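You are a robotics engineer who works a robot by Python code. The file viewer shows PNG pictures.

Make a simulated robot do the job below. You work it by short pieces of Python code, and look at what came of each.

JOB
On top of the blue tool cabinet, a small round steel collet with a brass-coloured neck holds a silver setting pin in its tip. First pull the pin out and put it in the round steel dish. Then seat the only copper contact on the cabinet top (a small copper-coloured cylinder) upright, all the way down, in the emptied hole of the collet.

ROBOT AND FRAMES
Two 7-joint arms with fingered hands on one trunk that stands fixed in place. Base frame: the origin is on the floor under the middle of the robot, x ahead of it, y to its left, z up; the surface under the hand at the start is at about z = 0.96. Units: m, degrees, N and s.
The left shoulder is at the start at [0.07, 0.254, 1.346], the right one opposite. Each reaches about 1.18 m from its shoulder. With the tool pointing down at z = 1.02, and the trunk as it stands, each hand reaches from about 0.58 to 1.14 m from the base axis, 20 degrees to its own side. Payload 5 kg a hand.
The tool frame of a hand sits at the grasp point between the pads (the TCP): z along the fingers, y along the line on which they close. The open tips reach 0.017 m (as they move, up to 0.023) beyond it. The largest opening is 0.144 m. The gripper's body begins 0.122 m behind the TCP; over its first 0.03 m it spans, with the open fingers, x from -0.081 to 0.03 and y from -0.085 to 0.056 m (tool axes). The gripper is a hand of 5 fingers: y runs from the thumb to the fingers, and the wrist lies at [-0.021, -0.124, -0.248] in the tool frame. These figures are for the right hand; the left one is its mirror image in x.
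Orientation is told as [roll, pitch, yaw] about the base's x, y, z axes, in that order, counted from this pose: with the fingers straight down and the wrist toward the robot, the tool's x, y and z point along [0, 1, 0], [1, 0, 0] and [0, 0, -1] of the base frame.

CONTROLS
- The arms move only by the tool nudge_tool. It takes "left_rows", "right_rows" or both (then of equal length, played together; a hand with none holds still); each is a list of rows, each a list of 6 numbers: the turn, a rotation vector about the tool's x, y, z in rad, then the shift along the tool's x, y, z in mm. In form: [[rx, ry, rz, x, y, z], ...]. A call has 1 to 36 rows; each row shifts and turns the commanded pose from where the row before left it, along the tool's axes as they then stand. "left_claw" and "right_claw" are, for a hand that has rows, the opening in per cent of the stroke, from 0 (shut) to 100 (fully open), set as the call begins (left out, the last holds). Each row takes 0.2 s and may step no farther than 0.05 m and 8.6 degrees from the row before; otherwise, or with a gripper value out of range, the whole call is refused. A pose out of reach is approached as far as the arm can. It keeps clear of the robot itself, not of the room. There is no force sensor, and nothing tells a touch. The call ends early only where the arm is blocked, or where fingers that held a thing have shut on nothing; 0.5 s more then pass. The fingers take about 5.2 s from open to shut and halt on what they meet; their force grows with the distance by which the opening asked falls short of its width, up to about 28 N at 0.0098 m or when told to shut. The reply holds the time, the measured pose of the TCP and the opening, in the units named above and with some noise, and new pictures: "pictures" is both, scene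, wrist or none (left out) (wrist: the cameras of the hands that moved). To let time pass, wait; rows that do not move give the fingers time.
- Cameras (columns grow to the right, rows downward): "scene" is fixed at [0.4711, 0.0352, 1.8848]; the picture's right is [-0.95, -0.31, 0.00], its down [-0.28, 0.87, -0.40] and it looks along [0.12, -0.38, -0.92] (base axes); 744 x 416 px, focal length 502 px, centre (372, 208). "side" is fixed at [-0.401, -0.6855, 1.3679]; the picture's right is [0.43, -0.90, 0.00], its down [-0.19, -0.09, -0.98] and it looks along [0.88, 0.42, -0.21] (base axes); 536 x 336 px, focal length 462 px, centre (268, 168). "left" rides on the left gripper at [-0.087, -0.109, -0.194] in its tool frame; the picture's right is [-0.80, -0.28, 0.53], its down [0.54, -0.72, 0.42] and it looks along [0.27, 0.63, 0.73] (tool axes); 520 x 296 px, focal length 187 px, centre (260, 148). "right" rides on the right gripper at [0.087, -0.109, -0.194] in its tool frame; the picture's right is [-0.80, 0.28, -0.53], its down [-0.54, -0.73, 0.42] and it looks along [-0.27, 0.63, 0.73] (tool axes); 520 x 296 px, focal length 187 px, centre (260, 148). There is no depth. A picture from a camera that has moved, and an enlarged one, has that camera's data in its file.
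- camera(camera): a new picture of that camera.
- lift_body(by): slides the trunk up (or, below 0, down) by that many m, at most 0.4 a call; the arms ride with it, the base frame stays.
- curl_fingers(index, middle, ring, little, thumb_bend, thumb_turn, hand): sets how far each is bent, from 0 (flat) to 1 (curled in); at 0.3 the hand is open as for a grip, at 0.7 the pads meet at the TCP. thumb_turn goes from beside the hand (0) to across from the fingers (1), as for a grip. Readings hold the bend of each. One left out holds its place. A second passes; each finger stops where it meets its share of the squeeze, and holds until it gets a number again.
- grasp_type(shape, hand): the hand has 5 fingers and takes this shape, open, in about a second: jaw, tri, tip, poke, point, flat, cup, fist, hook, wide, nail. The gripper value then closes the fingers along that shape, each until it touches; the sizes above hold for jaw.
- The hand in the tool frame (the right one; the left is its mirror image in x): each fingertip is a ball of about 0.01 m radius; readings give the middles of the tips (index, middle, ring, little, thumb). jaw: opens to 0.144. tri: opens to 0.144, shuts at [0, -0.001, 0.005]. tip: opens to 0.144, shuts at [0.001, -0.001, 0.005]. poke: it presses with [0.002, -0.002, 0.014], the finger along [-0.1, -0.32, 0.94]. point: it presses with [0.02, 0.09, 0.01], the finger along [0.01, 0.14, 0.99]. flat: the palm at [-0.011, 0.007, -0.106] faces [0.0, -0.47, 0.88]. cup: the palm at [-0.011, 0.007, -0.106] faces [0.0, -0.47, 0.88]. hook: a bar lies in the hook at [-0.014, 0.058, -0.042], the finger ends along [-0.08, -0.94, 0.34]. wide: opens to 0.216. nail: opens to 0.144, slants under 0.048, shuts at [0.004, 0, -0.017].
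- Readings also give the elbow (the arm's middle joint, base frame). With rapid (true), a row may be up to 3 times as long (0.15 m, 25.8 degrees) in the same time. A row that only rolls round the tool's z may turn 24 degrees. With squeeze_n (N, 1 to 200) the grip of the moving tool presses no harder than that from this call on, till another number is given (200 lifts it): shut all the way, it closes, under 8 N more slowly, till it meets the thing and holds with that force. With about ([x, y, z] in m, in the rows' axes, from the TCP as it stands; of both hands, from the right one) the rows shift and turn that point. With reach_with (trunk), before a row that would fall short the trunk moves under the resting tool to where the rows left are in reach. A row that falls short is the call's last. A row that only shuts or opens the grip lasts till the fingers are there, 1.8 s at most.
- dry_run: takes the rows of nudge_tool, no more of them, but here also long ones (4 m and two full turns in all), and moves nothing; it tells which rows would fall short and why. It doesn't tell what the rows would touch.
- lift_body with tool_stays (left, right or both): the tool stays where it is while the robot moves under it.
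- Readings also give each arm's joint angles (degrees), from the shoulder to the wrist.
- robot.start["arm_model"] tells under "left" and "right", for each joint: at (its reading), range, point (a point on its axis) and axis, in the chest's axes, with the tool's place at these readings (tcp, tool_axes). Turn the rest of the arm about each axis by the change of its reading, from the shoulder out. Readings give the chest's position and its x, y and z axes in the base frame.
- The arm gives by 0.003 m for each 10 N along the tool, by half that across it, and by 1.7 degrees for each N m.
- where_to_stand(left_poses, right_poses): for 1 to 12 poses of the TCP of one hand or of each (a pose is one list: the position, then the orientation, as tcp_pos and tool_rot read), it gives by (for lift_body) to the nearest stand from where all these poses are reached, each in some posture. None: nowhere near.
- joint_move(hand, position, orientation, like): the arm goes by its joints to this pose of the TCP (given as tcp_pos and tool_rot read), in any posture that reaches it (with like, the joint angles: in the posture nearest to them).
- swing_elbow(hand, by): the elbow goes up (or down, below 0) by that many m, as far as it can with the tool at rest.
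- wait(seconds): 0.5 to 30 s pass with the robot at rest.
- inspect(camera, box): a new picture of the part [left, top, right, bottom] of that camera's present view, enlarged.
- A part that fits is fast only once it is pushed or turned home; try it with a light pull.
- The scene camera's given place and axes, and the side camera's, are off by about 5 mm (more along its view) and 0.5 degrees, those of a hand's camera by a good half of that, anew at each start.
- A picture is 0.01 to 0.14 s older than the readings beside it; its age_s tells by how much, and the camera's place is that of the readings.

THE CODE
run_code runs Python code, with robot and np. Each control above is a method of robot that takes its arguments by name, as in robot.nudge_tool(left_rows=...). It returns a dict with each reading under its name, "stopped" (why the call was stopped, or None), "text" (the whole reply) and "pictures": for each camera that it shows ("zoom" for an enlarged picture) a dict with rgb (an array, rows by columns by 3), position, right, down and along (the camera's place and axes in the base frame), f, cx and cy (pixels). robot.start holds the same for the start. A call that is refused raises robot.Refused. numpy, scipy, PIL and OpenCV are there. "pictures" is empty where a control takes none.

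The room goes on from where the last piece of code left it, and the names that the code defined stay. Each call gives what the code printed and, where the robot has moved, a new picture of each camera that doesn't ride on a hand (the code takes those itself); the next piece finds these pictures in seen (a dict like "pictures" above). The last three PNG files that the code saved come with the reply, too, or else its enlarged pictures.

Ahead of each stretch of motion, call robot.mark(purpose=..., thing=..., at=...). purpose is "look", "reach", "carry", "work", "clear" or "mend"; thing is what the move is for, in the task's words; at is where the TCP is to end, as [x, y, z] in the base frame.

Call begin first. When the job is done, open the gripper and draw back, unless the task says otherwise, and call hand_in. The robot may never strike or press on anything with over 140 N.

Request:
begin()

```text
The code runs in /workdir/runs/start0.
time: 0.0
left_tcp_pos: [0.8287, -0.0432, 1.2247]
left_tool_rot: [0.0, 0.1, 0.0]
left_gripper_width: 0.1438
left_shape: jaw
left_bend: [0.3, 0.3, 0.3, 0.3, 0.3, 0.97]
left_fingertips: [[-0.0093, 0.0809, 0.0059], [0.0157, 0.0815, 0.006], [0.0392, 0.0834, 0.0007], [0.0609, 0.0796, -0.0255], [-0.0002, -0.0824, 0.0032]]
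left_joint angles: [63.4, -3.5, -31.2, 87.9, 11.3, -111.8, 34.1]
left_elbow: [0.5011, 0.2085, 1.1657]
right_tcp_pos: [0.4955, -0.4892, 1.2889]
right_tool_rot: [0.1, 0.2, 0.0]
right_gripper_width: 0.1439
right_shape: jaw
right_bend: [0.3, 0.3, 0.3, 0.3, 0.3, 0.97]
right_fingertips: [[0.0095, 0.0807, 0.0047], [-0.0153, 0.0823, 0.0061], [-0.0394, 0.0827, 0.0], [-0.0612, 0.0796, -0.026], [-0.0003, -0.0826, 0.003]]
right_joint angles: [28.4, 132.6, -23.0, 131.7, 109.4, -40.4, 26.9]
right_elbow: [-0.0469, -0.6052, 1.6274]
trunk travel left (down, up): [-0.444, 0.496]
chest position: [0.0067, -0.0036, 1.346]
chest axes: [[1.0, 0.0004, -0.0045], [-0.0004, 1.0, 0.0026], [0.0045, -0.0025, 1.0]]
at 0 s; pictures: scene, side
```

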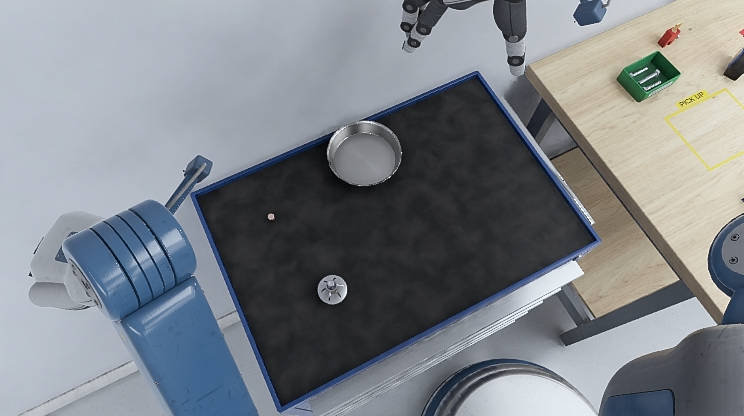

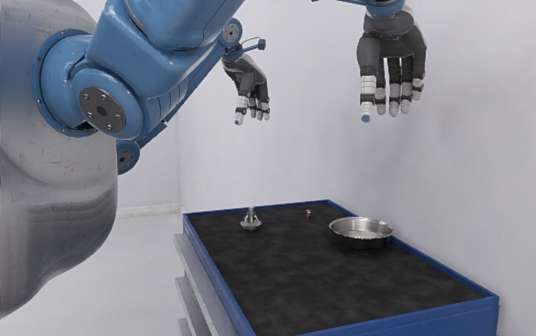

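```python
from PIL import Image
print(robot.start.keys())
print(robot.start['arm_model'])
def save(p,name,scale=1):
    im=Image.fromarray(np.asarray(p['rgb']).astype('uint8'))
    if scale!=1: im=im.resize((int(im.width*scale),int(im.height*scale)),Image.LANCZOS)
    im.save(name)
Z={}
for n,c,b in [('sc_col','scene',[302,260,364,320]),('sc_con','scene',[250,196,292,236]),('sd_all','side',[230,190,330,245])]:
    r=robot.inspect(camera=c,box=b)
    p=r['pictures']['zoom'];Z[n]=p
    print(r['text'],{k:v for k,v in p.items() if k!='rgb'},p['rgb'].shape)
    save(p,n+'.png')
```

```text
dict_keys(['stopped', 'text', 'time', 'left_tcp_pos', 'left_tool_rot', 'left_gripper_width', 'left_shape', 'left_bend', 'left_fingertips', 'left_joint angles', 'left_elbow', 'right_tcp_pos', 'right_tool_rot', 'right_gripper_width', 'right_shape', 'right_bend', 'right_fingertips', 'right_joint angles', 'right_elbow', 'trunk travel left (down, up)', 'chest position', 'chest axes', 'pictures', 'arm_model'])
{'left': {'at': [63.39, -3.52, -31.22, 87.88, 11.34, -111.84, 34.12], 'range': [[-66.0, 170.0], [-23.0, 147.0], [-147.0, 147.0], [2.0, 144.0], [-164.0, 164.0], [-115.0, 115.0], [-172.0, 172.0]], 'point': [[0.0639, 0.1751, 0.0003], [0.0639, 0.2572, 0.0001], [0.1895, 0.2484, -0.0621], [0.4949, 0.2098, -0.1797], [0.5789, 0.1368, -0.0906], [0.6917, -0.0152, 0.1341], [0.7252, -0.0154, 0.0904]], 'axis': [[0.0, -1.0, 0.0025], [0.444, 0.0023, 0.896], [-0.8944, 0.0625, 0.443], [-0.2771, -0.8547, -0.439], [-0.3841, 0.5173, -0.7648], [-0.4448, -0.8295, -0.3377], [-0.6081, 0.0029, 0.7938]], 'slides': [False, False, False, False, False, False, False], 'tcp': [0.818, -0.0375, -0.1131], 'tool_axes': [[-0.0005, 1.0, -0.004], [1.0, 0.0005, 0.0079], [0.0079, -0.004, -1.0]]}, 'right': {'at': [28.4, 132.6, -22.96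, 131.75, 109.44, -40.39, 26.94], 'range': [[-66.0, 170.0], [-23.0, 147.0], [-147.0, 147.0], [2.0, 144.0], [-164.0, 164.0], [-115.0, 115.0], [-172.0, 172.0]], 'point': [[0.0639, -0.1683, 0.0012], [0.0639, -0.2503, 0.0014], [0.0184, -0.3534, 0.085], [-0.0547, -0.6033, 0.2869], [0.0863, -0.5884, 0.2718], [0.3571, -0.5024, 0.1969], [0.3905, -0.5026, 0.1532]], 'axis': [[0.0, -1.0, 0.0025], [-0.8775, -0.0012, -0.4796], [-0.3246, -0.7346, 0.5958], [0.0173, 0.6252, 0.7803], [0.9217, 0.2925, -0.2548], [0.3597, -0.8904, 0.279], [0.6079, -0.0032, -0.794]], 'slides': [False, False, False, False, False, False, False], 'tcp': [0.4833, -0.4821, -0.0504], 'tool_axes': [[0.0, 1.0, -0.004], [1.0, 0.0, 0.0076], [0.0076, -0.004, -1.0]]}}
6.93 times; it has an f, cx and cy of its own {'position': array([0.4711, 0.0352, 1.8848]), 'right': array([-0.9509, -0.3094,  0.    ]), 'down': array([-0.2835,  0.8712, -0.4007]), 'along': array([ 0.124 , -0.3811, -0.9162]), 'f': 3479.8, 'cx': 642.4, 'cy': -360.5, 'age_s': 0.033} (416, 744, 3)
10.40 times; it has an f, cx and cy of its own {'position': array([0.4711, 0.0352, 1.8848]), 'right': array([-0.9509, -0.3094,  0.    ]), 'down': array([-0.2835,  0.8712, -0.4007]), 'along': array([ 0.124 , -0.3811, -0.9162]), 'f': 5219.7, 'cx': 1422.4, 'cy': 124.8, 'age_s': 0.033} (416, 744, 3)
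5.36 times; it has an f, cx and cy of its own {'position': array([-0.401 , -0.6855,  1.3679]), 'right': array([ 0.4293, -0.9031,  0.    ]), 'down': array([-0.1875, -0.0891, -0.9782]), 'along': array([ 0.8835,  0.42  , -0.2076]), 'f': 2474.0, 'cx': 203.7, 'cy': -97.3, 'age_s': 0.04} (336, 536, 3)
at 0 s; pictures: sc_col.png, sc_con.png, sd_all.png
```

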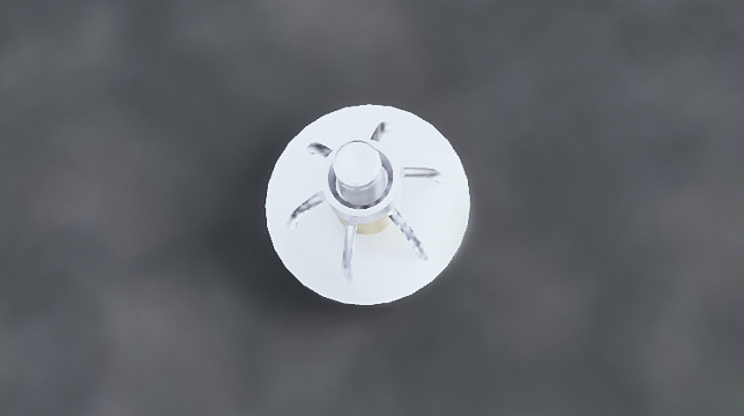

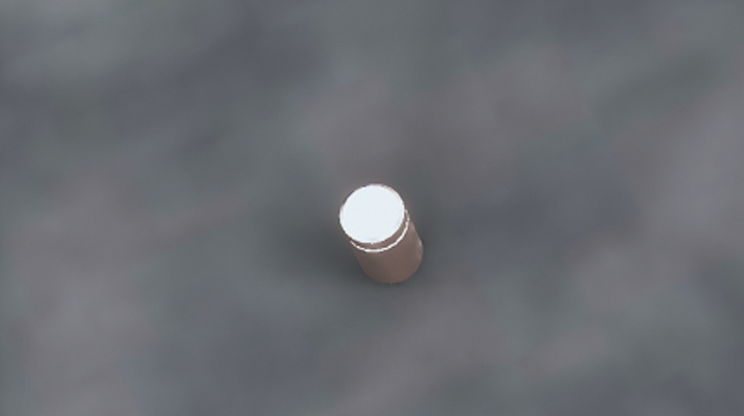

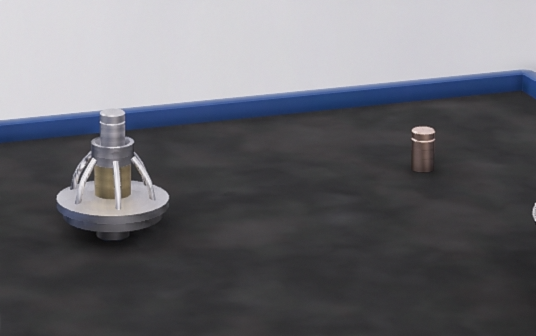

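```python
for n,c,b in [('sd_col','side',[232,200,272,238]),('sd_con','side',[294,203,324,223]),('sc_dish','scene',[315,112,415,195]),('sd_dish','side',[320,208,400,258])]:
    r=robot.inspect(camera=c,box=b)
    p=r['pictures']['zoom'];Z[n]=p
    print(r['text'],{k:v for k,v in p.items() if k in('f','cx','cy')},p['rgb'].shape)
im=Image.new('RGB',(1608,2016))
im.paste(Image.fromarray(Z['sd_col']['rgb']).resize((1608,1008),Image.LANCZOS),(0,0))
save(Z['sd_col'],'a.png',2);save(Z['sd_con'],'b.png',2)
im=Image.new('RGB',(744,752));im.paste(Image.fromarray(Z['sc_dish']['rgb']),(0,0));im.paste(Image.fromarray(Z['sd_dish']['rgb']),(0,416));im.save('c.png')
```

```text
8.84 times; it has an f, cx and cy of its own {'f': 4081.3, 'cx': 409.5, 'cy': -282.9} (336, 536, 3)
16.00 times; it has an f, cx and cy of its own {'f': 7385.2, 'cx': -388.0, 'cy': -552.0} (336, 536, 3)
5.01 times; it has an f, cx and cy of its own {'f': 2515.5, 'cx': 407.1, 'cy': 481.2} (416, 744, 3)
6.70 times; it has an f, cx and cy of its own {'f': 3092.6, 'cx': -348.4, 'cy': -267.5} (336, 536, 3)
at 0 s; pictures: a.png, b.png, c.png
```

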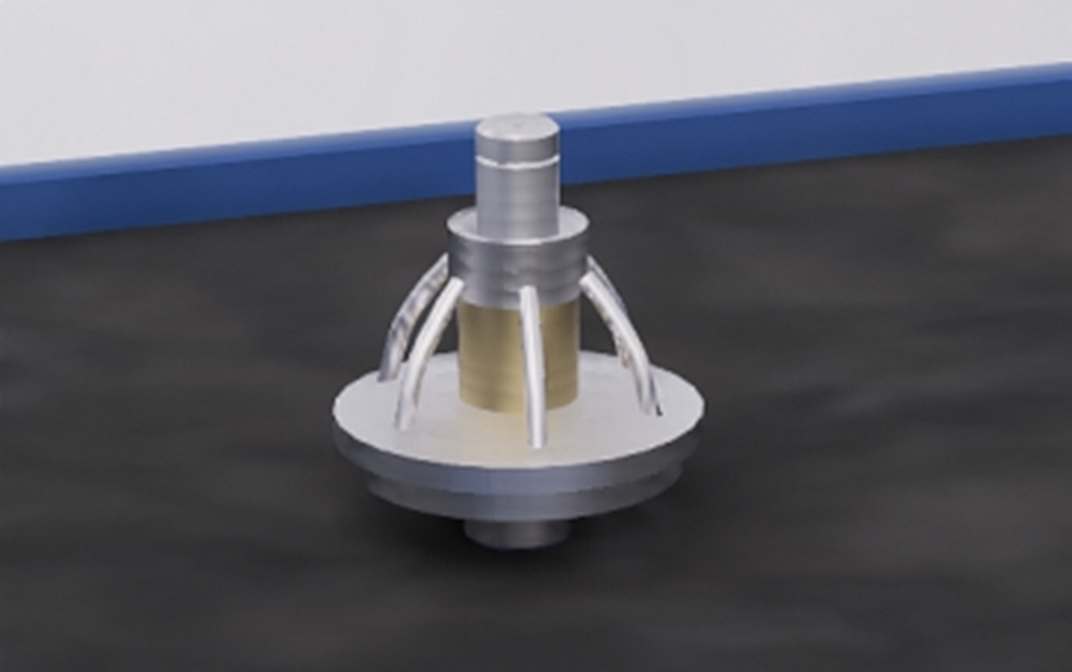

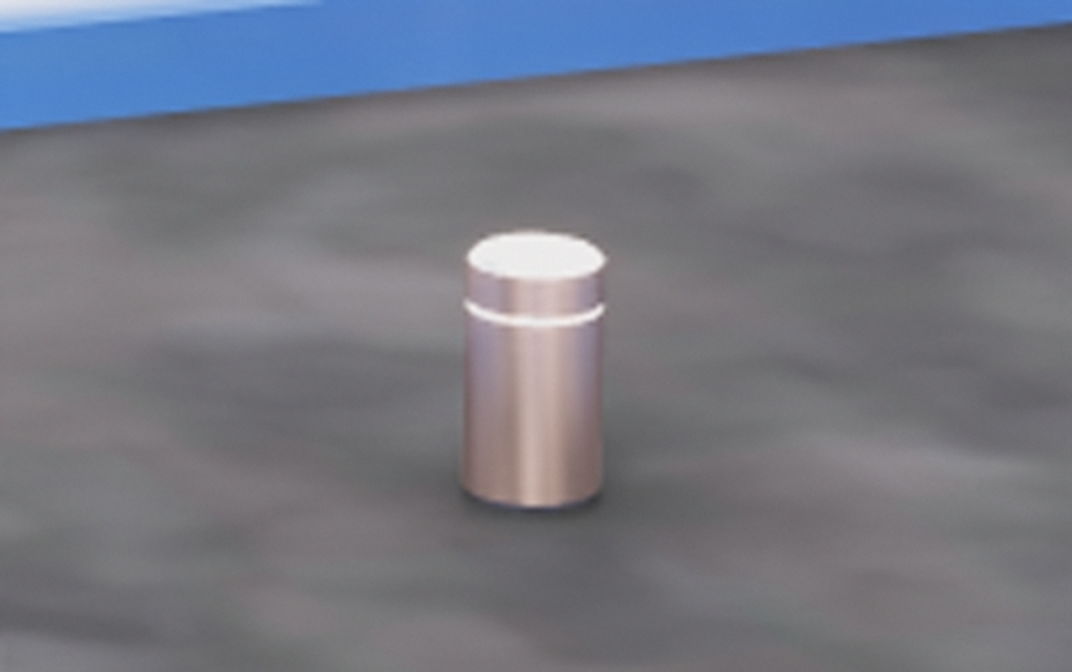

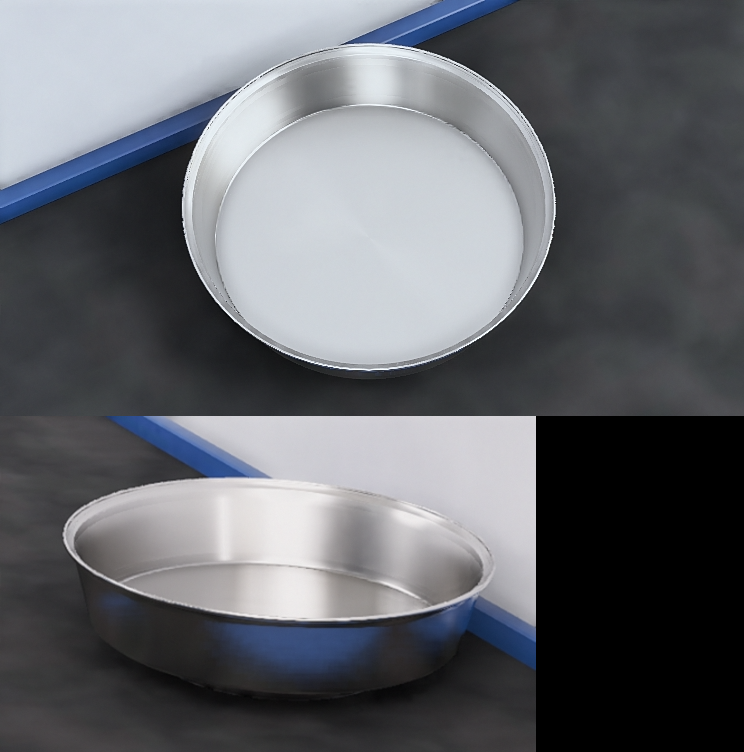

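```python
def ray(p,u,v):
    d=np.array(p['along'])+np.array(p['right'])*(u-p['cx'])/p['f']+np.array(p['down'])*(v-p['cy'])/p['f']
    return np.array(p['position'],float),d/np.linalg.norm(d)
def tri(*rs):
    A=np.zeros((3,3));b=np.zeros(3)
    for o,d in rs:
        M=np.eye(3)-np.outer(d,d);A+=M;b+=M@o
    x=np.linalg.solve(A,b)
    return x,[np.linalg.norm(np.cross(x-o,d)) for o,d in rs]
def proj(p,X):
    d=np.array(X)-np.array(p['position'])
    z=d@np.array(p['along'])
    return np.stack([p['cx']+p['f']*(d@np.array(p['right']))/z,p['cy']+p['f']*(d@np.array(p['down']))/z],-1)
def onz(p,u,v,z):
    o,d=ray(p,u,v);return o+d*(z-o[2])/d[2]
def depth(p,X): return (np.array(X)-p['position'])@p['along']
np.set_printoptions(precision=4,suppress=True)
for n,a,b in [('pin top',('sc_col',357,163),('sd_col',259,63.5)),
 ('collar top',('sc_col',360,177),('sd_col',259,111.5)),
 ('disc top',('sc_col',367.5,204),('sd_col',259.3,203.5)),
 ('con top',('sc_con',372,213),('sd_con',268.5,128)),
 ('con bot',('sc_con',390,254),('sd_con',266,243)),
 ('dish rim',('sc_dish',369,206),('sd_dish',279,133))]:
    X,e=tri(ray(Z[a[0]],*a[1:]),ray(Z[b[0]],*b[1:]))
    print(n,X,np.array(e),depth(Z[a[0]],X)/Z[a[0]]['f']*1000,depth(Z[b[0]],X)/Z[b[0]]['f']*1000)
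for h in('left','right'):
    p=robot.camera(camera=h)['pictures'][h];Z[h+'0']=p;save(p,h+'.png',2)
```

```text
pin top [ 0.6097 -0.16    1.0244] [0.0032 0.0032] 0.25283879329067555 0.2903453372603955
collar top [ 0.61   -0.1599  1.0099] [0.0034 0.0034] 0.25668039658238756 0.29114996859013814
disc top [ 0.61   -0.1599  0.9818] [0.0035 0.0035] 0.2640749117759136 0.29259220434564065
con top [ 0.7725 -0.2586  0.9835] [0.0034 0.0034] 0.1868069178210781 0.17546405402855988
con bot [ 0.7729 -0.2586  0.9624] [0.0036 0.0036] 0.19053421889039818 0.17611430568416517
dish rim [ 0.6414 -0.4397  1.0013] [0.0027 0.0027] 0.402124375772853 0.35579601505632913
at 0 s; pictures: left.png, right.png
```

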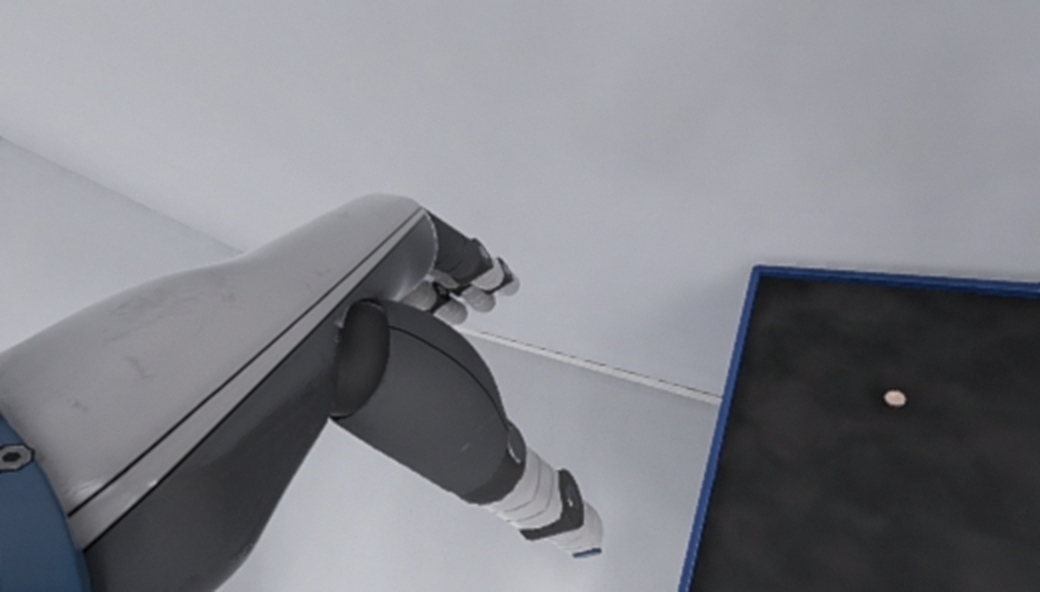

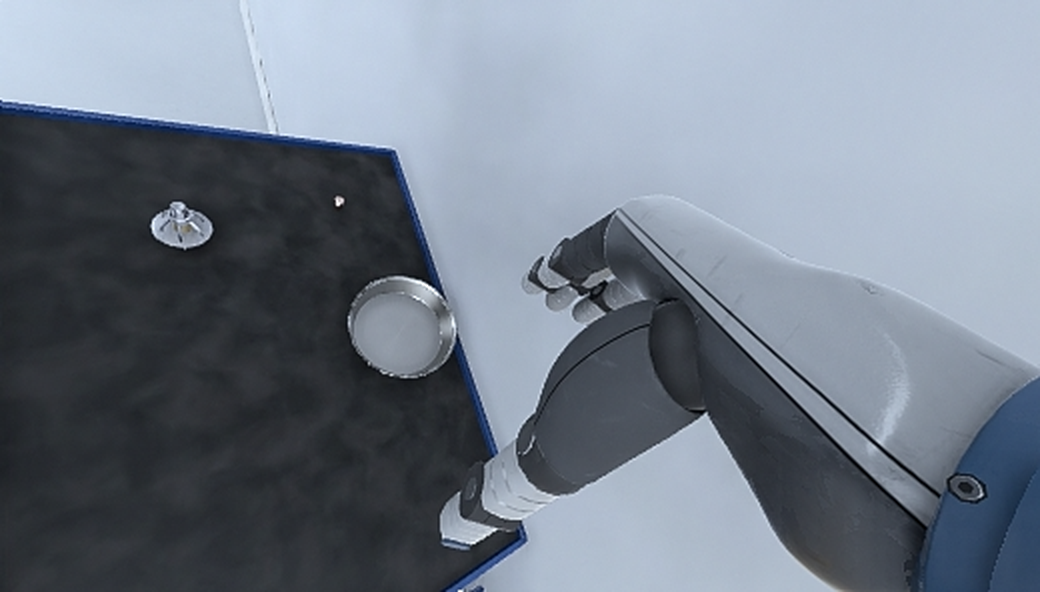

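```python
for n,c,b in [('r_col','right',[66,95,116,130]),('r_con','right',[145,86,195,116]),('l_con','left',[422,184,472,214])]:
    r=robot.inspect(camera=c,box=b)
    p=r['pictures']['zoom'];Z[n]=p
    print(r['text'],{k:v for k,v in p.items() if k!='rgb'},p['rgb'].shape)
    save(p,n+'.png',2)
```

```text
8.46 times; it has an f, cx and cy of its own {'position': array([ 0.3866, -0.4016,  1.4824]), 'right': array([ 0.2854, -0.7969,  0.5326]), 'down': array([-0.7265, -0.5423, -0.422 ]), 'along': array([ 0.625 , -0.2665, -0.7337]), 'f': 1579.5, 'cx': 1689.3, 'cy': 448.2, 'age_s': 0.039} (296, 520, 3)
9.86 times; it has an f, cx and cy of its own {'position': array([ 0.3866, -0.4016,  1.4824]), 'right': array([ 0.2854, -0.7969,  0.5326]), 'down': array([-0.7265, -0.5423, -0.422 ]), 'along': array([ 0.625 , -0.2665, -0.7337]), 'f': 1842.7, 'cx': 1148.0, 'cy': 611.7, 'age_s': 0.039} (296, 520, 3)
9.86 times; it has an f, cx and cy of its own {'position': array([ 0.7187, -0.1308,  1.4192]), 'right': array([-0.2833, -0.796 , -0.5348]), 'down': array([-0.7261,  0.5424, -0.4225]), 'along': array([ 0.6264,  0.2687, -0.7317]), 'f': 1842.7, 'cx': -1585.1, 'cy': -355.2, 'age_s': 0.026} (296, 520, 3)
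at 0 s; pictures: r_col.png, r_con.png, l_con.png
```

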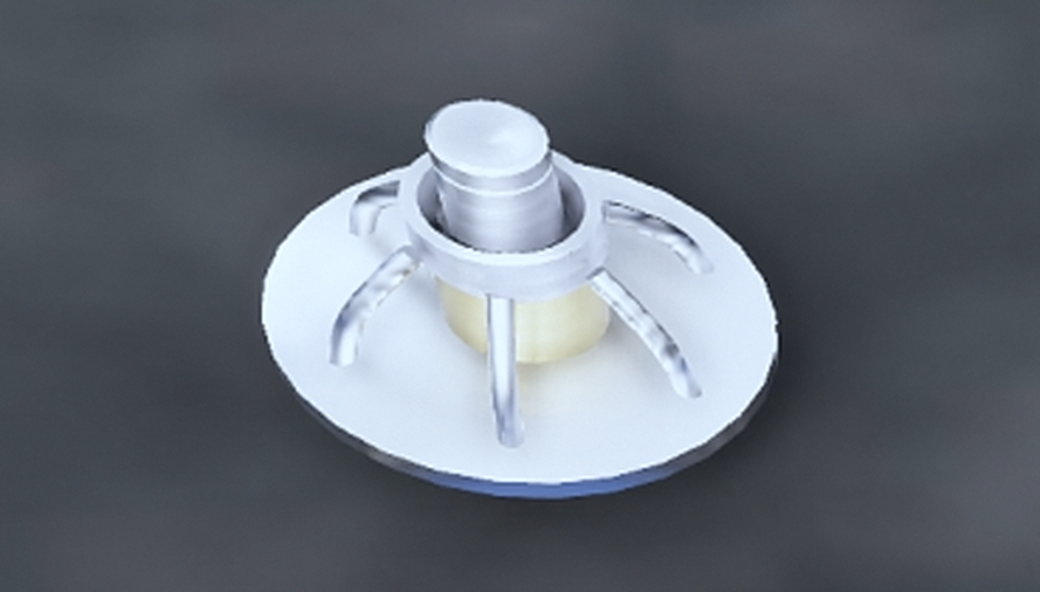

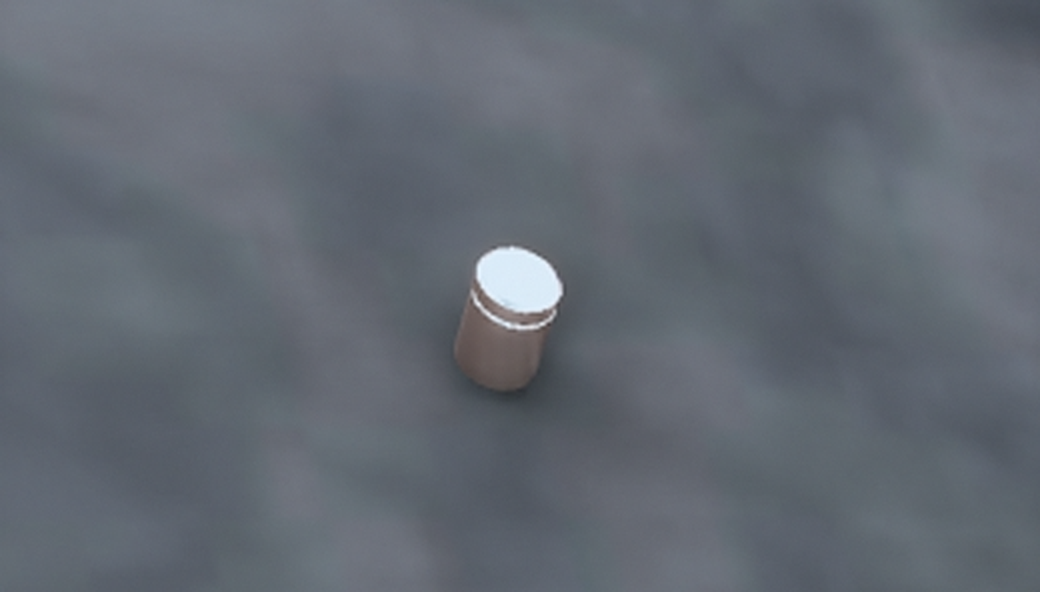

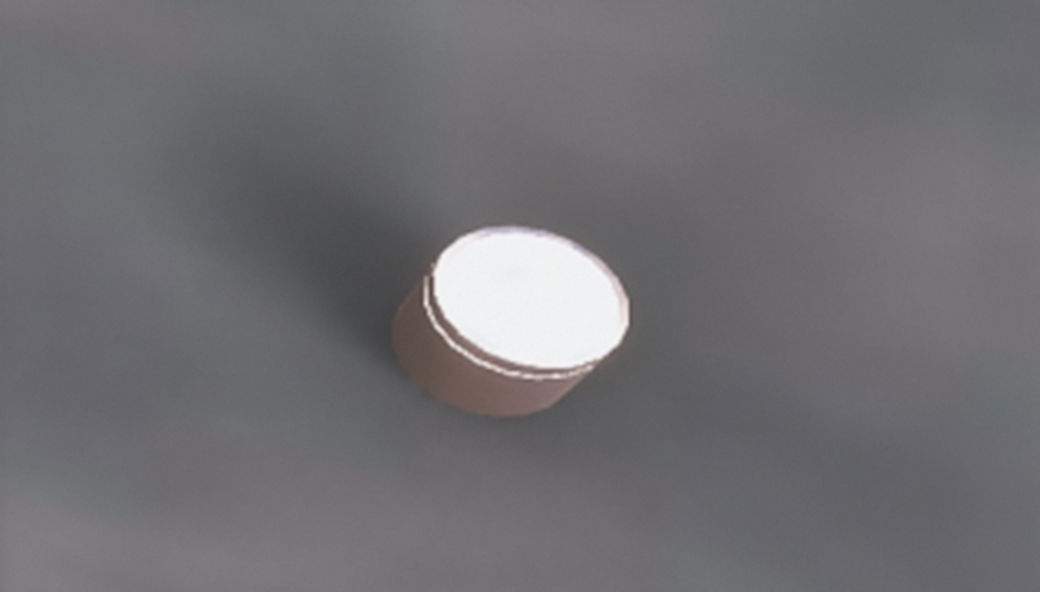

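```python
from scipy.optimize import least_squares
from scipy.spatial.transform import Rotation as Rot
CAMS=['scene','side','left','right']
def camR(p): 
    M=np.stack([p['right'],p['down'],p['along']],1);U,_,V=np.linalg.svd(M);return U@V
def corr(p,c):
    R=camR(p);R2=R@Rot.from_rotvec(c[3:]).as_matrix()
    q=dict(p);q['position']=np.array(p['position'])+R@c[:3];q['right'],q['down'],q['along']=R2.T
    return q
OBS=[('pin','scene','sc_col',357,163),('pin','side','sd_col',259,63.5),('pin','right','r_col',243.5,68.5),
('collar','scene','sc_col',360,177),('collar','side','sd_col',259,111.5),('collar','right','r_col',250.5,102.5),
('disc','scene','sc_col',367.5,204),('disc','side','sd_col',259.3,203.5),('disc','right','r_col',259.5,159.5),
('con','scene','sc_con',372,213),('con','side','sd_con',268.5,128),('con','right','r_con',259.5,139.5),('con','left','l_con',265.5,148.5),
('dish','scene','sc_dish',369,206),('dish','side','sd_dish',279,131),('dish','right','right0',201,163.5)]
def BA(OBS,verbose=True):
    names=sorted({o[0] for o in OBS})
    X0=np.concatenate([tri(*[ray(Z[o[2]],o[3],o[4]) for o in OBS if o[0]==n])[0] for n in names])
    sg=np.array([[.004,.004,.007,.007,.007,.007]]*2+[[.002,.002,.004,.004,.004,.004]]*2)
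    def f(x):
        C=x[:24].reshape(4,6);P=x[24:].reshape(-1,3);r=[(C/sg).ravel()]
        for o in OBS:
            q=corr(Z[o[2]],C[CAMS.index(o[1])]);X=P[names.index(o[0])]
            s=(0.002 if o[0]=='dish' else 0.0005) if len(o)<6 else o[5]
            r.append((proj(q,X)-o[3:5])*depth(q,X)/q['f']/s)
        return np.concatenate(r)
    s=least_squares(f,np.r_[np.zeros(24),X0],x_scale=1e-3)
    cov=np.linalg.inv(s.jac.T@s.jac);sd=np.sqrt(np.diag(cov))
    C=dict(zip(CAMS,s.x[:24].reshape(4,6)));P=dict(zip(names,s.x[24:].reshape(-1,3)))
    if verbose:
        for i,n in enumerate(names): print(n,P[n],sd[24+3*i:27+3*i])
        for c in C: print(c,C[c])
        print('res',np.round(s.fun[24:],1))
    return C,P
C,P=BA(OBS)
S=corr(robot.start['pictures']['scene'],C['scene'])
for uv in [(193,194),(478,72),(600,241),(280,411)]: print(onz(S,*uv,0.975))
for uv in [(20,392),(137,368),(240,320)]: print('base',onz(S,*uv,0.0))
for n,c,b in [('sd_f','side',[350,80,430,130]),('sd_fl','side',[222,90,282,130]),('r_f','right',[200,115,330,285])]:
    p=robot.inspect(camera=c,box=b)['pictures']['zoom'];Z[n]=p;save(p,n+'.png',2)
```

```text
collar [ 0.6045 -0.1559  1.0077] [0.0024 0.0023 0.0045]
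con [ 0.7661 -0.2539  0.9813] [0.0031 0.0022 0.0049]
disc [ 0.6041 -0.1555  0.98  ] [0.0025 0.0023 0.0046]
dish [ 0.6323 -0.4334  0.9996] [0.0031 0.0026 0.0049]
pin [ 0.6045 -0.1559  1.0223] [0.0024 0.0023 0.0044]
scene [ 0.0009  0.0015  0.0001 -0.0085  0.0042 -0.0006]
side [-0.0013  0.0016  0.0036 -0.0006 -0.0015  0.0006]
left [ 0.0003 -0.0015  0.0002  0.0019  0.0004 -0.002 ]
right [-0.0004  0.0002 -0.0028 -0.0004 -0.0018 -0.0028]
res [-0.5 -0.5  0.1  0.  -0.6  0.3  0.1 -0.2  0.3  0.3 -0.3 -0.4  0.5  0.4
 -0.4 -0.1  0.7 -0.2 -0.2  0.2  0.2 -0.3 -0.3  0.5  0.  -0.2  0.9  0.5
 -1.2  0.5  1.8 -0.7]
[ 0.934  -0.2528  0.975 ]
[ 0.463  -0.7215  0.975 ]
[ 0.1486 -0.4046  0.975 ]
[0.6185 0.0659 0.975 ]
base [1.6713 0.3222 0.    ]
base [1.3194 0.1229 0.    ]
base [ 1.038  -0.1482  0.    ]
at 0 s; pictures: sd_f.png, sd_fl.png, r_f.png
```

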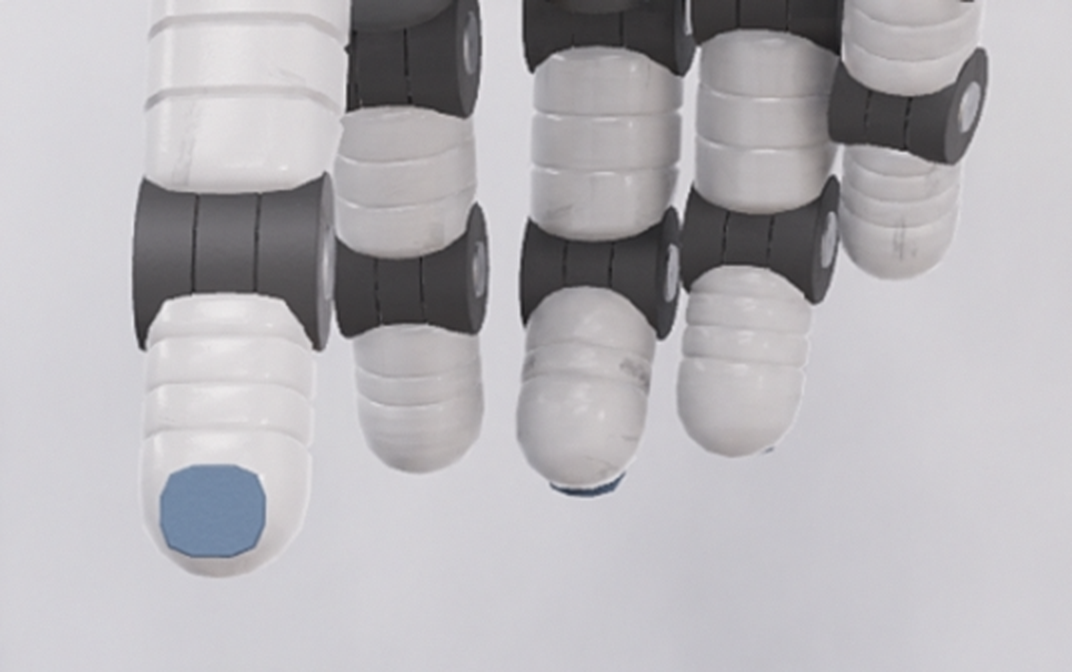

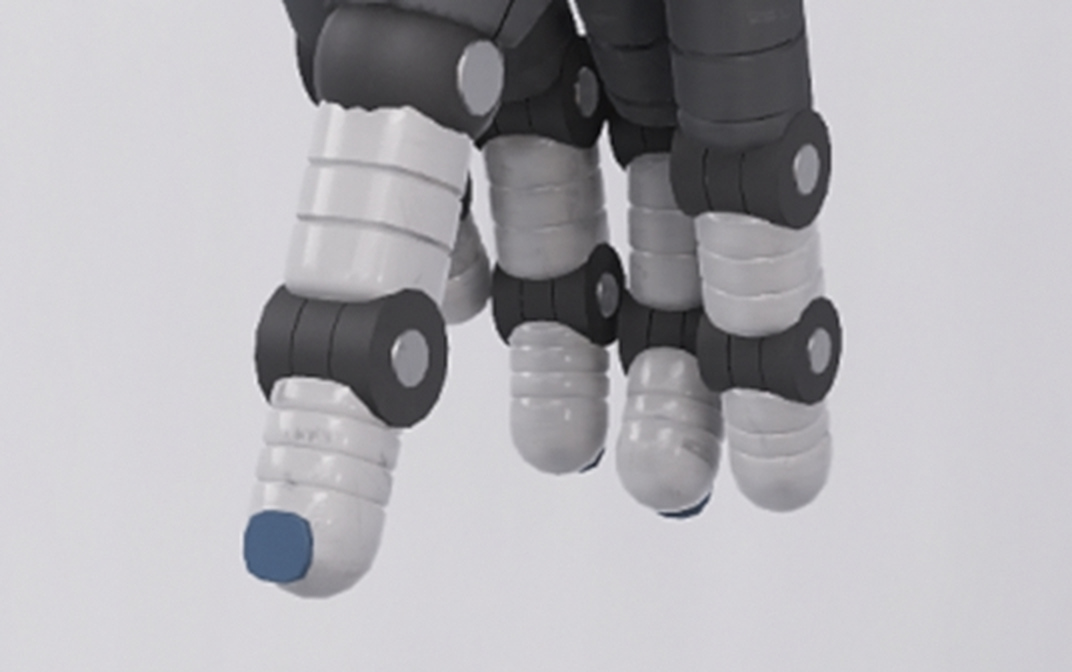

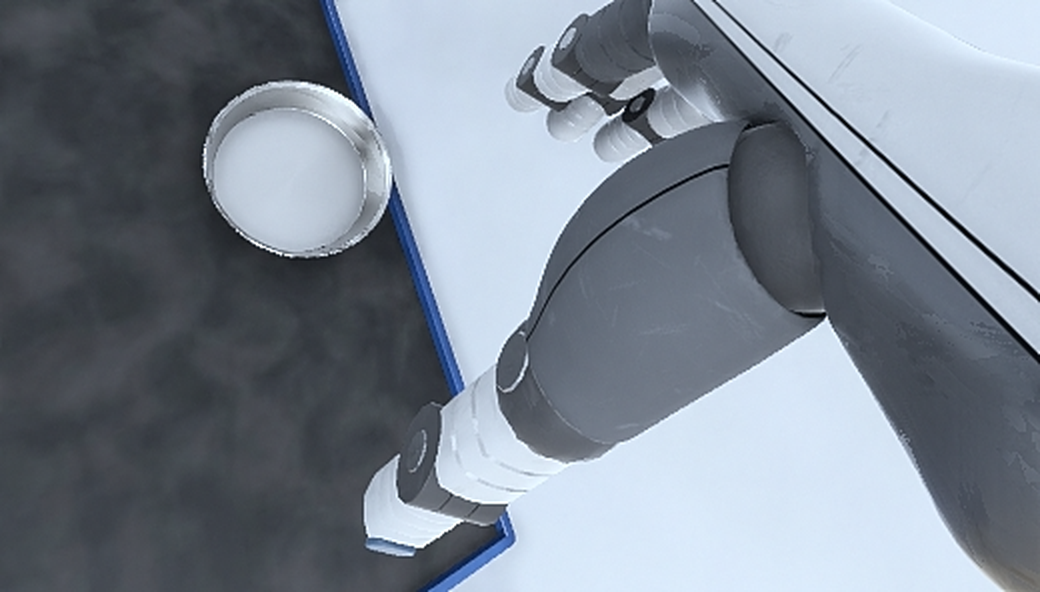

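```python
from scipy.spatial.transform import Slerp
R0=np.array([[0,1,0],[1,0,0],[0,0,-1.]]).T
def Rm(rpy): return Rot.from_euler('xyz',rpy,degrees=True).as_matrix()@R0
ST=dict(robot.start)
def pose(s=None):
    s=s or ST
    return np.array(s['right_tcp_pos']),Rm(s['right_tool_rot'])
CMD=[np.array(ST['right_tcp_pos']),Rm([0,0,0])]
def plan(pts,R1,n,ease=True):
    p0,Rs=CMD
    ctrl=np.array([p0]+[np.array(p,float) for p in pts])
    def bez(t):
        c=ctrl.copy()
        while len(c)>1: c=c[:-1]*(1-t)+c[1:]*t
        return c[0]
    T=np.linspace(0,1,200);B=np.array([bez(t) for t in T]);L=np.r_[0,np.cumsum(np.linalg.norm(np.diff(B,axis=0),axis=1))]
    sl=Slerp([0,1],Rot.from_matrix([Rs,R1]))
    rows=[];pp,Rp=p0,Rs
    for i in range(1,n+1):
        s=i/n
        if ease: s=s*s*(3-2*s)
        p=bez(np.interp(s*L[-1],L,T)) if L[-1]>1e-9 else p0
        R=sl(min(s,1)).as_matrix()
        rows.append([float(v) for v in np.r_[Rot.from_matrix(Rp.T@R).as_rotvec(),Rp.T@(p-pp)*1000]])
        pp,Rp=p,R
    return rows,pp,Rp
def show(r):
    print('t',r['time'],'stopped',r['stopped'],'pos',r['right_tcp_pos'],'rot',r['right_tool_rot'],'w',r['right_gripper_width'])
    print(' tips',np.array(r['right_fingertips']).tolist(),'bend',r['right_bend'],'q',r['right_joint angles'],'elbow',r['right_elbow'],'chest',r['chest position'])
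def go(pts,R1=None,n=6,claw=None,ease=True,**kw):
    global ST
    rows,p,R=plan(pts,CMD[1] if R1 is None else R1,n,ease)
    if claw is not None: kw['right_claw']=claw
    r=robot.nudge_tool(right_rows=rows,**kw)
    CMD[0],CMD[1]=p,R;ST=r;show(r);print(' cmd',p)
    if r['stopped']: print(r['text'])
    return r
hov=np.array([0.6045,-0.1559,1.075])
rows,_,_=plan([[0.59,-0.19,1.22],hov],Rm([0,0,-22]),18)
print(robot.dry_run(right_rows=rows)['text'])
print(robot.where_to_stand(right_poses=[[0.6045,-0.156,1.02,0,0,-22],[0.615,-0.415,0.99,0,0,-40],[0.766,-0.254,0.98,0,0,-22]])['text'])
print(robot.camera(camera='right').keys())
```

```text
every row is in reach
right fingertips at the last pose, as now bent (base frame): [[0.681, -0.176, 1.071], [0.672, -0.2, 1.07], [0.665, -0.222, 1.076], [0.654, -0.241, 1.102], [0.525, -0.123, 1.073]]
by: 0.0
dict_keys(['stopped', 'text', 'taken', 'pictures'])
at 0 s; pictures: scene, side
```

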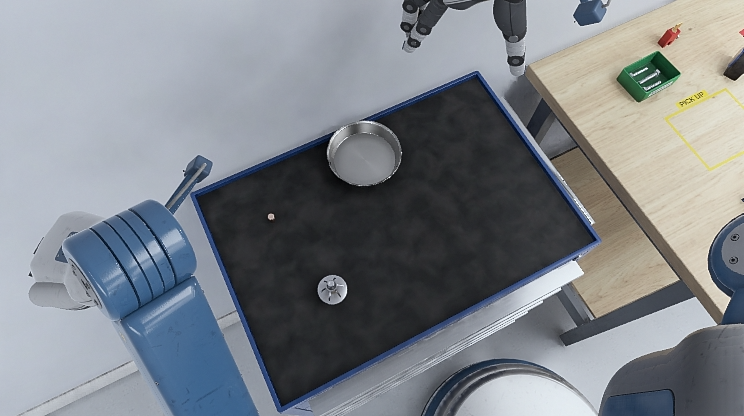

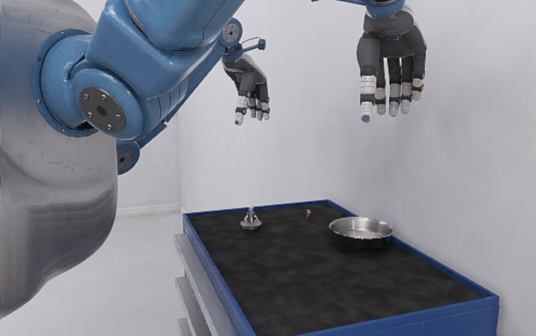

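```python
robot.mark(purpose='reach',thing='silver setting pin',at=[0.6045,-0.156,1.022])
r=robot.grasp_type(shape='tip',hand='right');show(r)
r=go([[0.59,-0.19,1.22],[0.6045,-0.1559,1.065]],Rm([0,0,-22]),18,claw=20)
def zoom(cam,X,half,name,scale=2,c=None):
    p=robot.camera(camera=cam)['pictures'][cam]
    u,v=proj(corr(p,C[cam]),X)
    H,W=p['rgb'].shape[:2]
    hw=half*W/H
    b=[int(round(max(0,u-hw))),int(round(max(0,v-half))),int(round(min(W,u+hw))),int(round(min(H,v+half)))]
    q=robot.inspect(camera=cam,box=b)['pictures']['zoom'];Z[name]=q;Z[name+'_full']=p;q['state']=ST
    save(q,name+'.png',scale);return q
zoom('right',[0.6045,-0.156,1.035],32,'r1');zoom('side',[0.6045,-0.156,1.035],26,'s1');save(Z['r1_full'],'r1f.png',2)
```

```text
t 0.9 stopped None pos [0.4944, -0.4889, 1.2894] rot [0.1, 0.2, 0.0] w 0.14
 tips [[0.0012, 0.0764, 0.0047], [-0.0134, -0.005, -0.0604], [-0.0363, -0.0102, -0.0734], [-0.0516, -0.0115, -0.0812], [-0.0003, -0.0826, 0.003]] bend [0.32, 0.9, 0.93, 0.93, 0.31, 0.97] q [28.4, 132.6, -23.0, 131.7, 109.5, -40.5, 26.9] elbow [-0.0469, -0.6052, 1.6274] chest [0.0064, -0.0035, 1.346]
t 5.7 stopped None pos [0.6004, -0.1546, 1.0644] rot [0.1, 0.1, -21.7] w 0.0299
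 tips [[0.0015, 0.024, 0.006], [-0.0117, -0.0053, -0.0664], [-0.0356, -0.0099, -0.0781], [-0.0509, -0.0127, -0.0885], [0.0004, -0.0267, 0.0039]] bend [0.61, 0.93, 0.95, 0.96, 0.61, 1.0] q [-56.9, 146.6, 49.0, 133.5, 61.2, -74.4, 125.3] elbow [0.422, -0.4879, 1.55] chest [0.0084, -0.0012, 1.3459]
 cmd [ 0.6045 -0.1559  1.065 ]
at 6 s; pictures: scene, side, r1.png, s1.png, r1f.png
```

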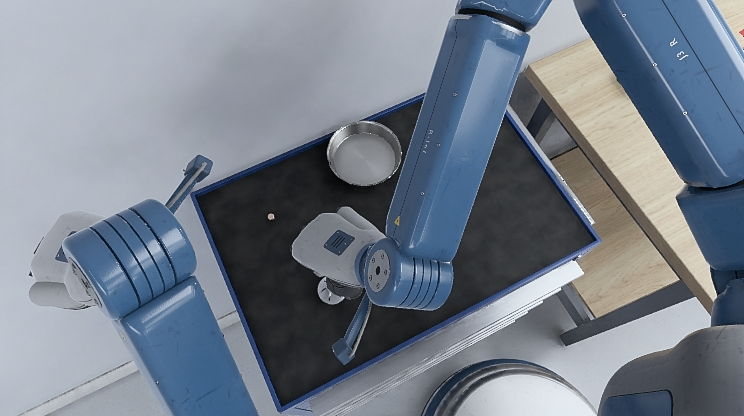

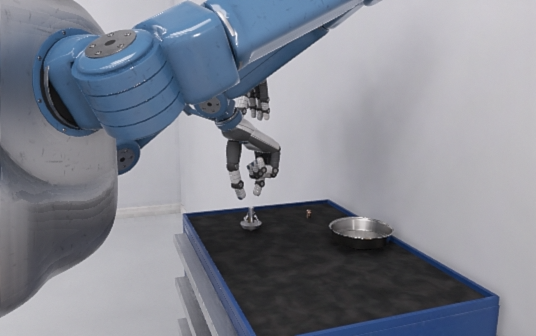

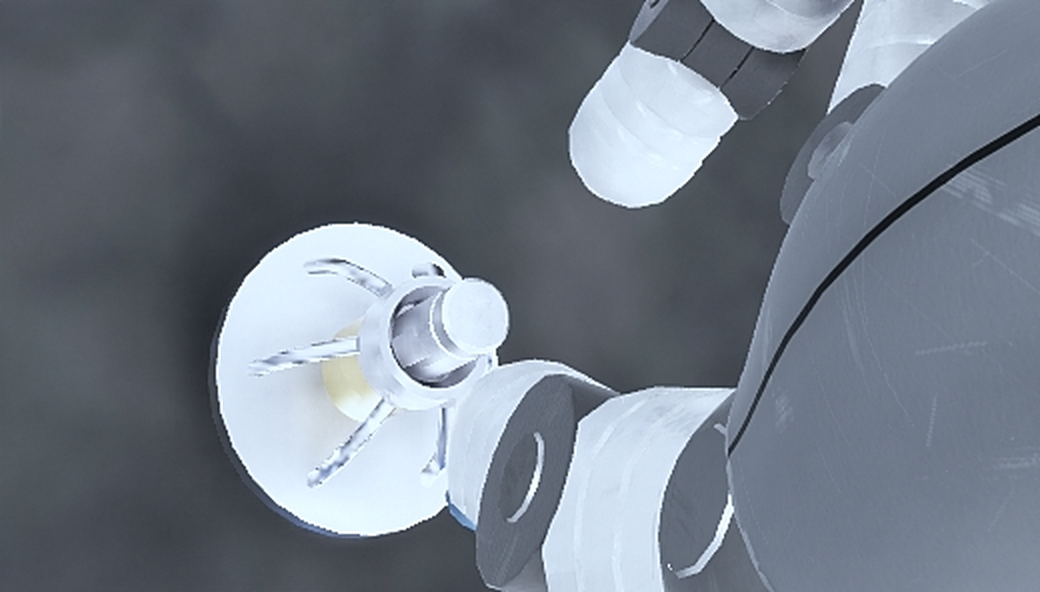

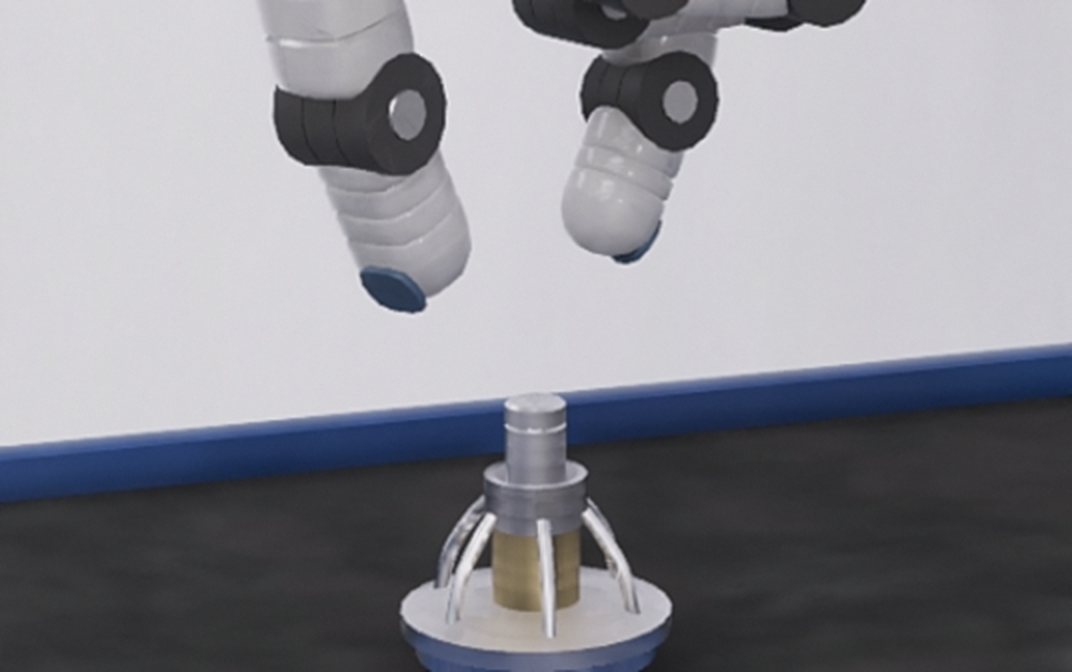

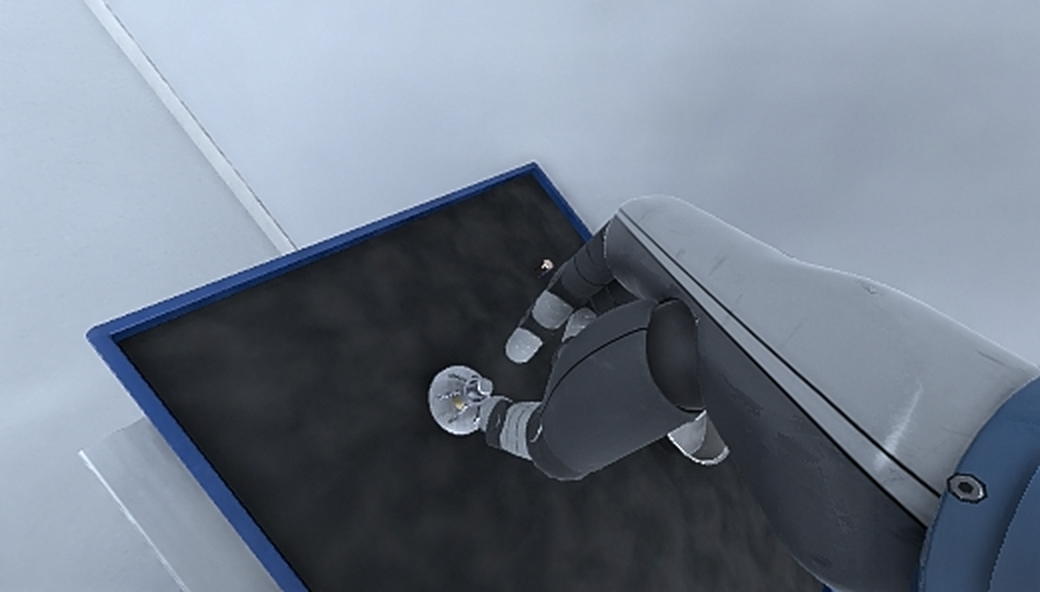

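```python
def tipsW(s):
    p,R=pose(s);return p+np.array(s['right_fingertips'])@R.T
# mean pose from the wrist camera's reported place (repeated pictures)
ps=[robot.camera(camera='right')['pictures']['right'] for _ in range(6)]
print(np.array([p['position'] for p in ps]));print(np.array([p['along'] for p in ps]))
p,R=pose();print(R.T@(Z['r1']['position']-p),R.T@camR(Z['r1']))
p,R=pose(robot.start);print(R.T@(Z['r_col']['position']-p),R.T@camR(Z['r_col']))
T=tipsW(ST)
for cam,n in(('right','r1'),('side','s1')):
    q=corr(Z[n],C[cam]);print(cam,'idx',proj(q,T[0])*2,'thumb',proj(q,T[4])*2,'pin',proj(q,P['pin'])*2,'collar',proj(q,P['collar'])*2)
zoom('right',P['con'],15,'r1c');zoom('right',P['collar'],20,'r1p');zoom('scene',P['collar'],25,'c1',1)
```

```text
[[ 0.533  -0.0338  1.2593]
 [ 0.533  -0.0338  1.2593]
 [ 0.533  -0.0338  1.2593]
 [ 0.533  -0.0338  1.2593]
 [ 0.533  -0.0338  1.2593]
 [ 0.533  -0.0338  1.2593]]
[[ 0.4814 -0.4785 -0.7345]
 [ 0.4814 -0.4785 -0.7345]
 [ 0.4814 -0.4785 -0.7345]
 [ 0.4814 -0.4785 -0.7345]
 [ 0.4814 -0.4785 -0.7345]
 [ 0.4814 -0.4785 -0.7345]]
[ 0.0877 -0.1076 -0.1946] [[-0.796  -0.5429 -0.2678]
 [ 0.285  -0.7264  0.6254]
 [-0.5341  0.4215  0.7329]]
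[ 0.0879 -0.1096 -0.193 ] [[-0.7959 -0.543  -0.2678]
 [ 0.2835 -0.7251  0.6276]
 [-0.5349  0.4236  0.731 ]]
right idx [633.218  138.5375] thumb [535.4286 456.1772] pin [480.9356 317.3477] collar [439.1679 339.1469]
side idx [605.5957 207.755 ] thumb [412.0606 244.3314] pin [535.9991 402.9919] collar [536.5029 473.8396]
at 6 s; pictures: r1c.png, r1p.png, c1.png
```

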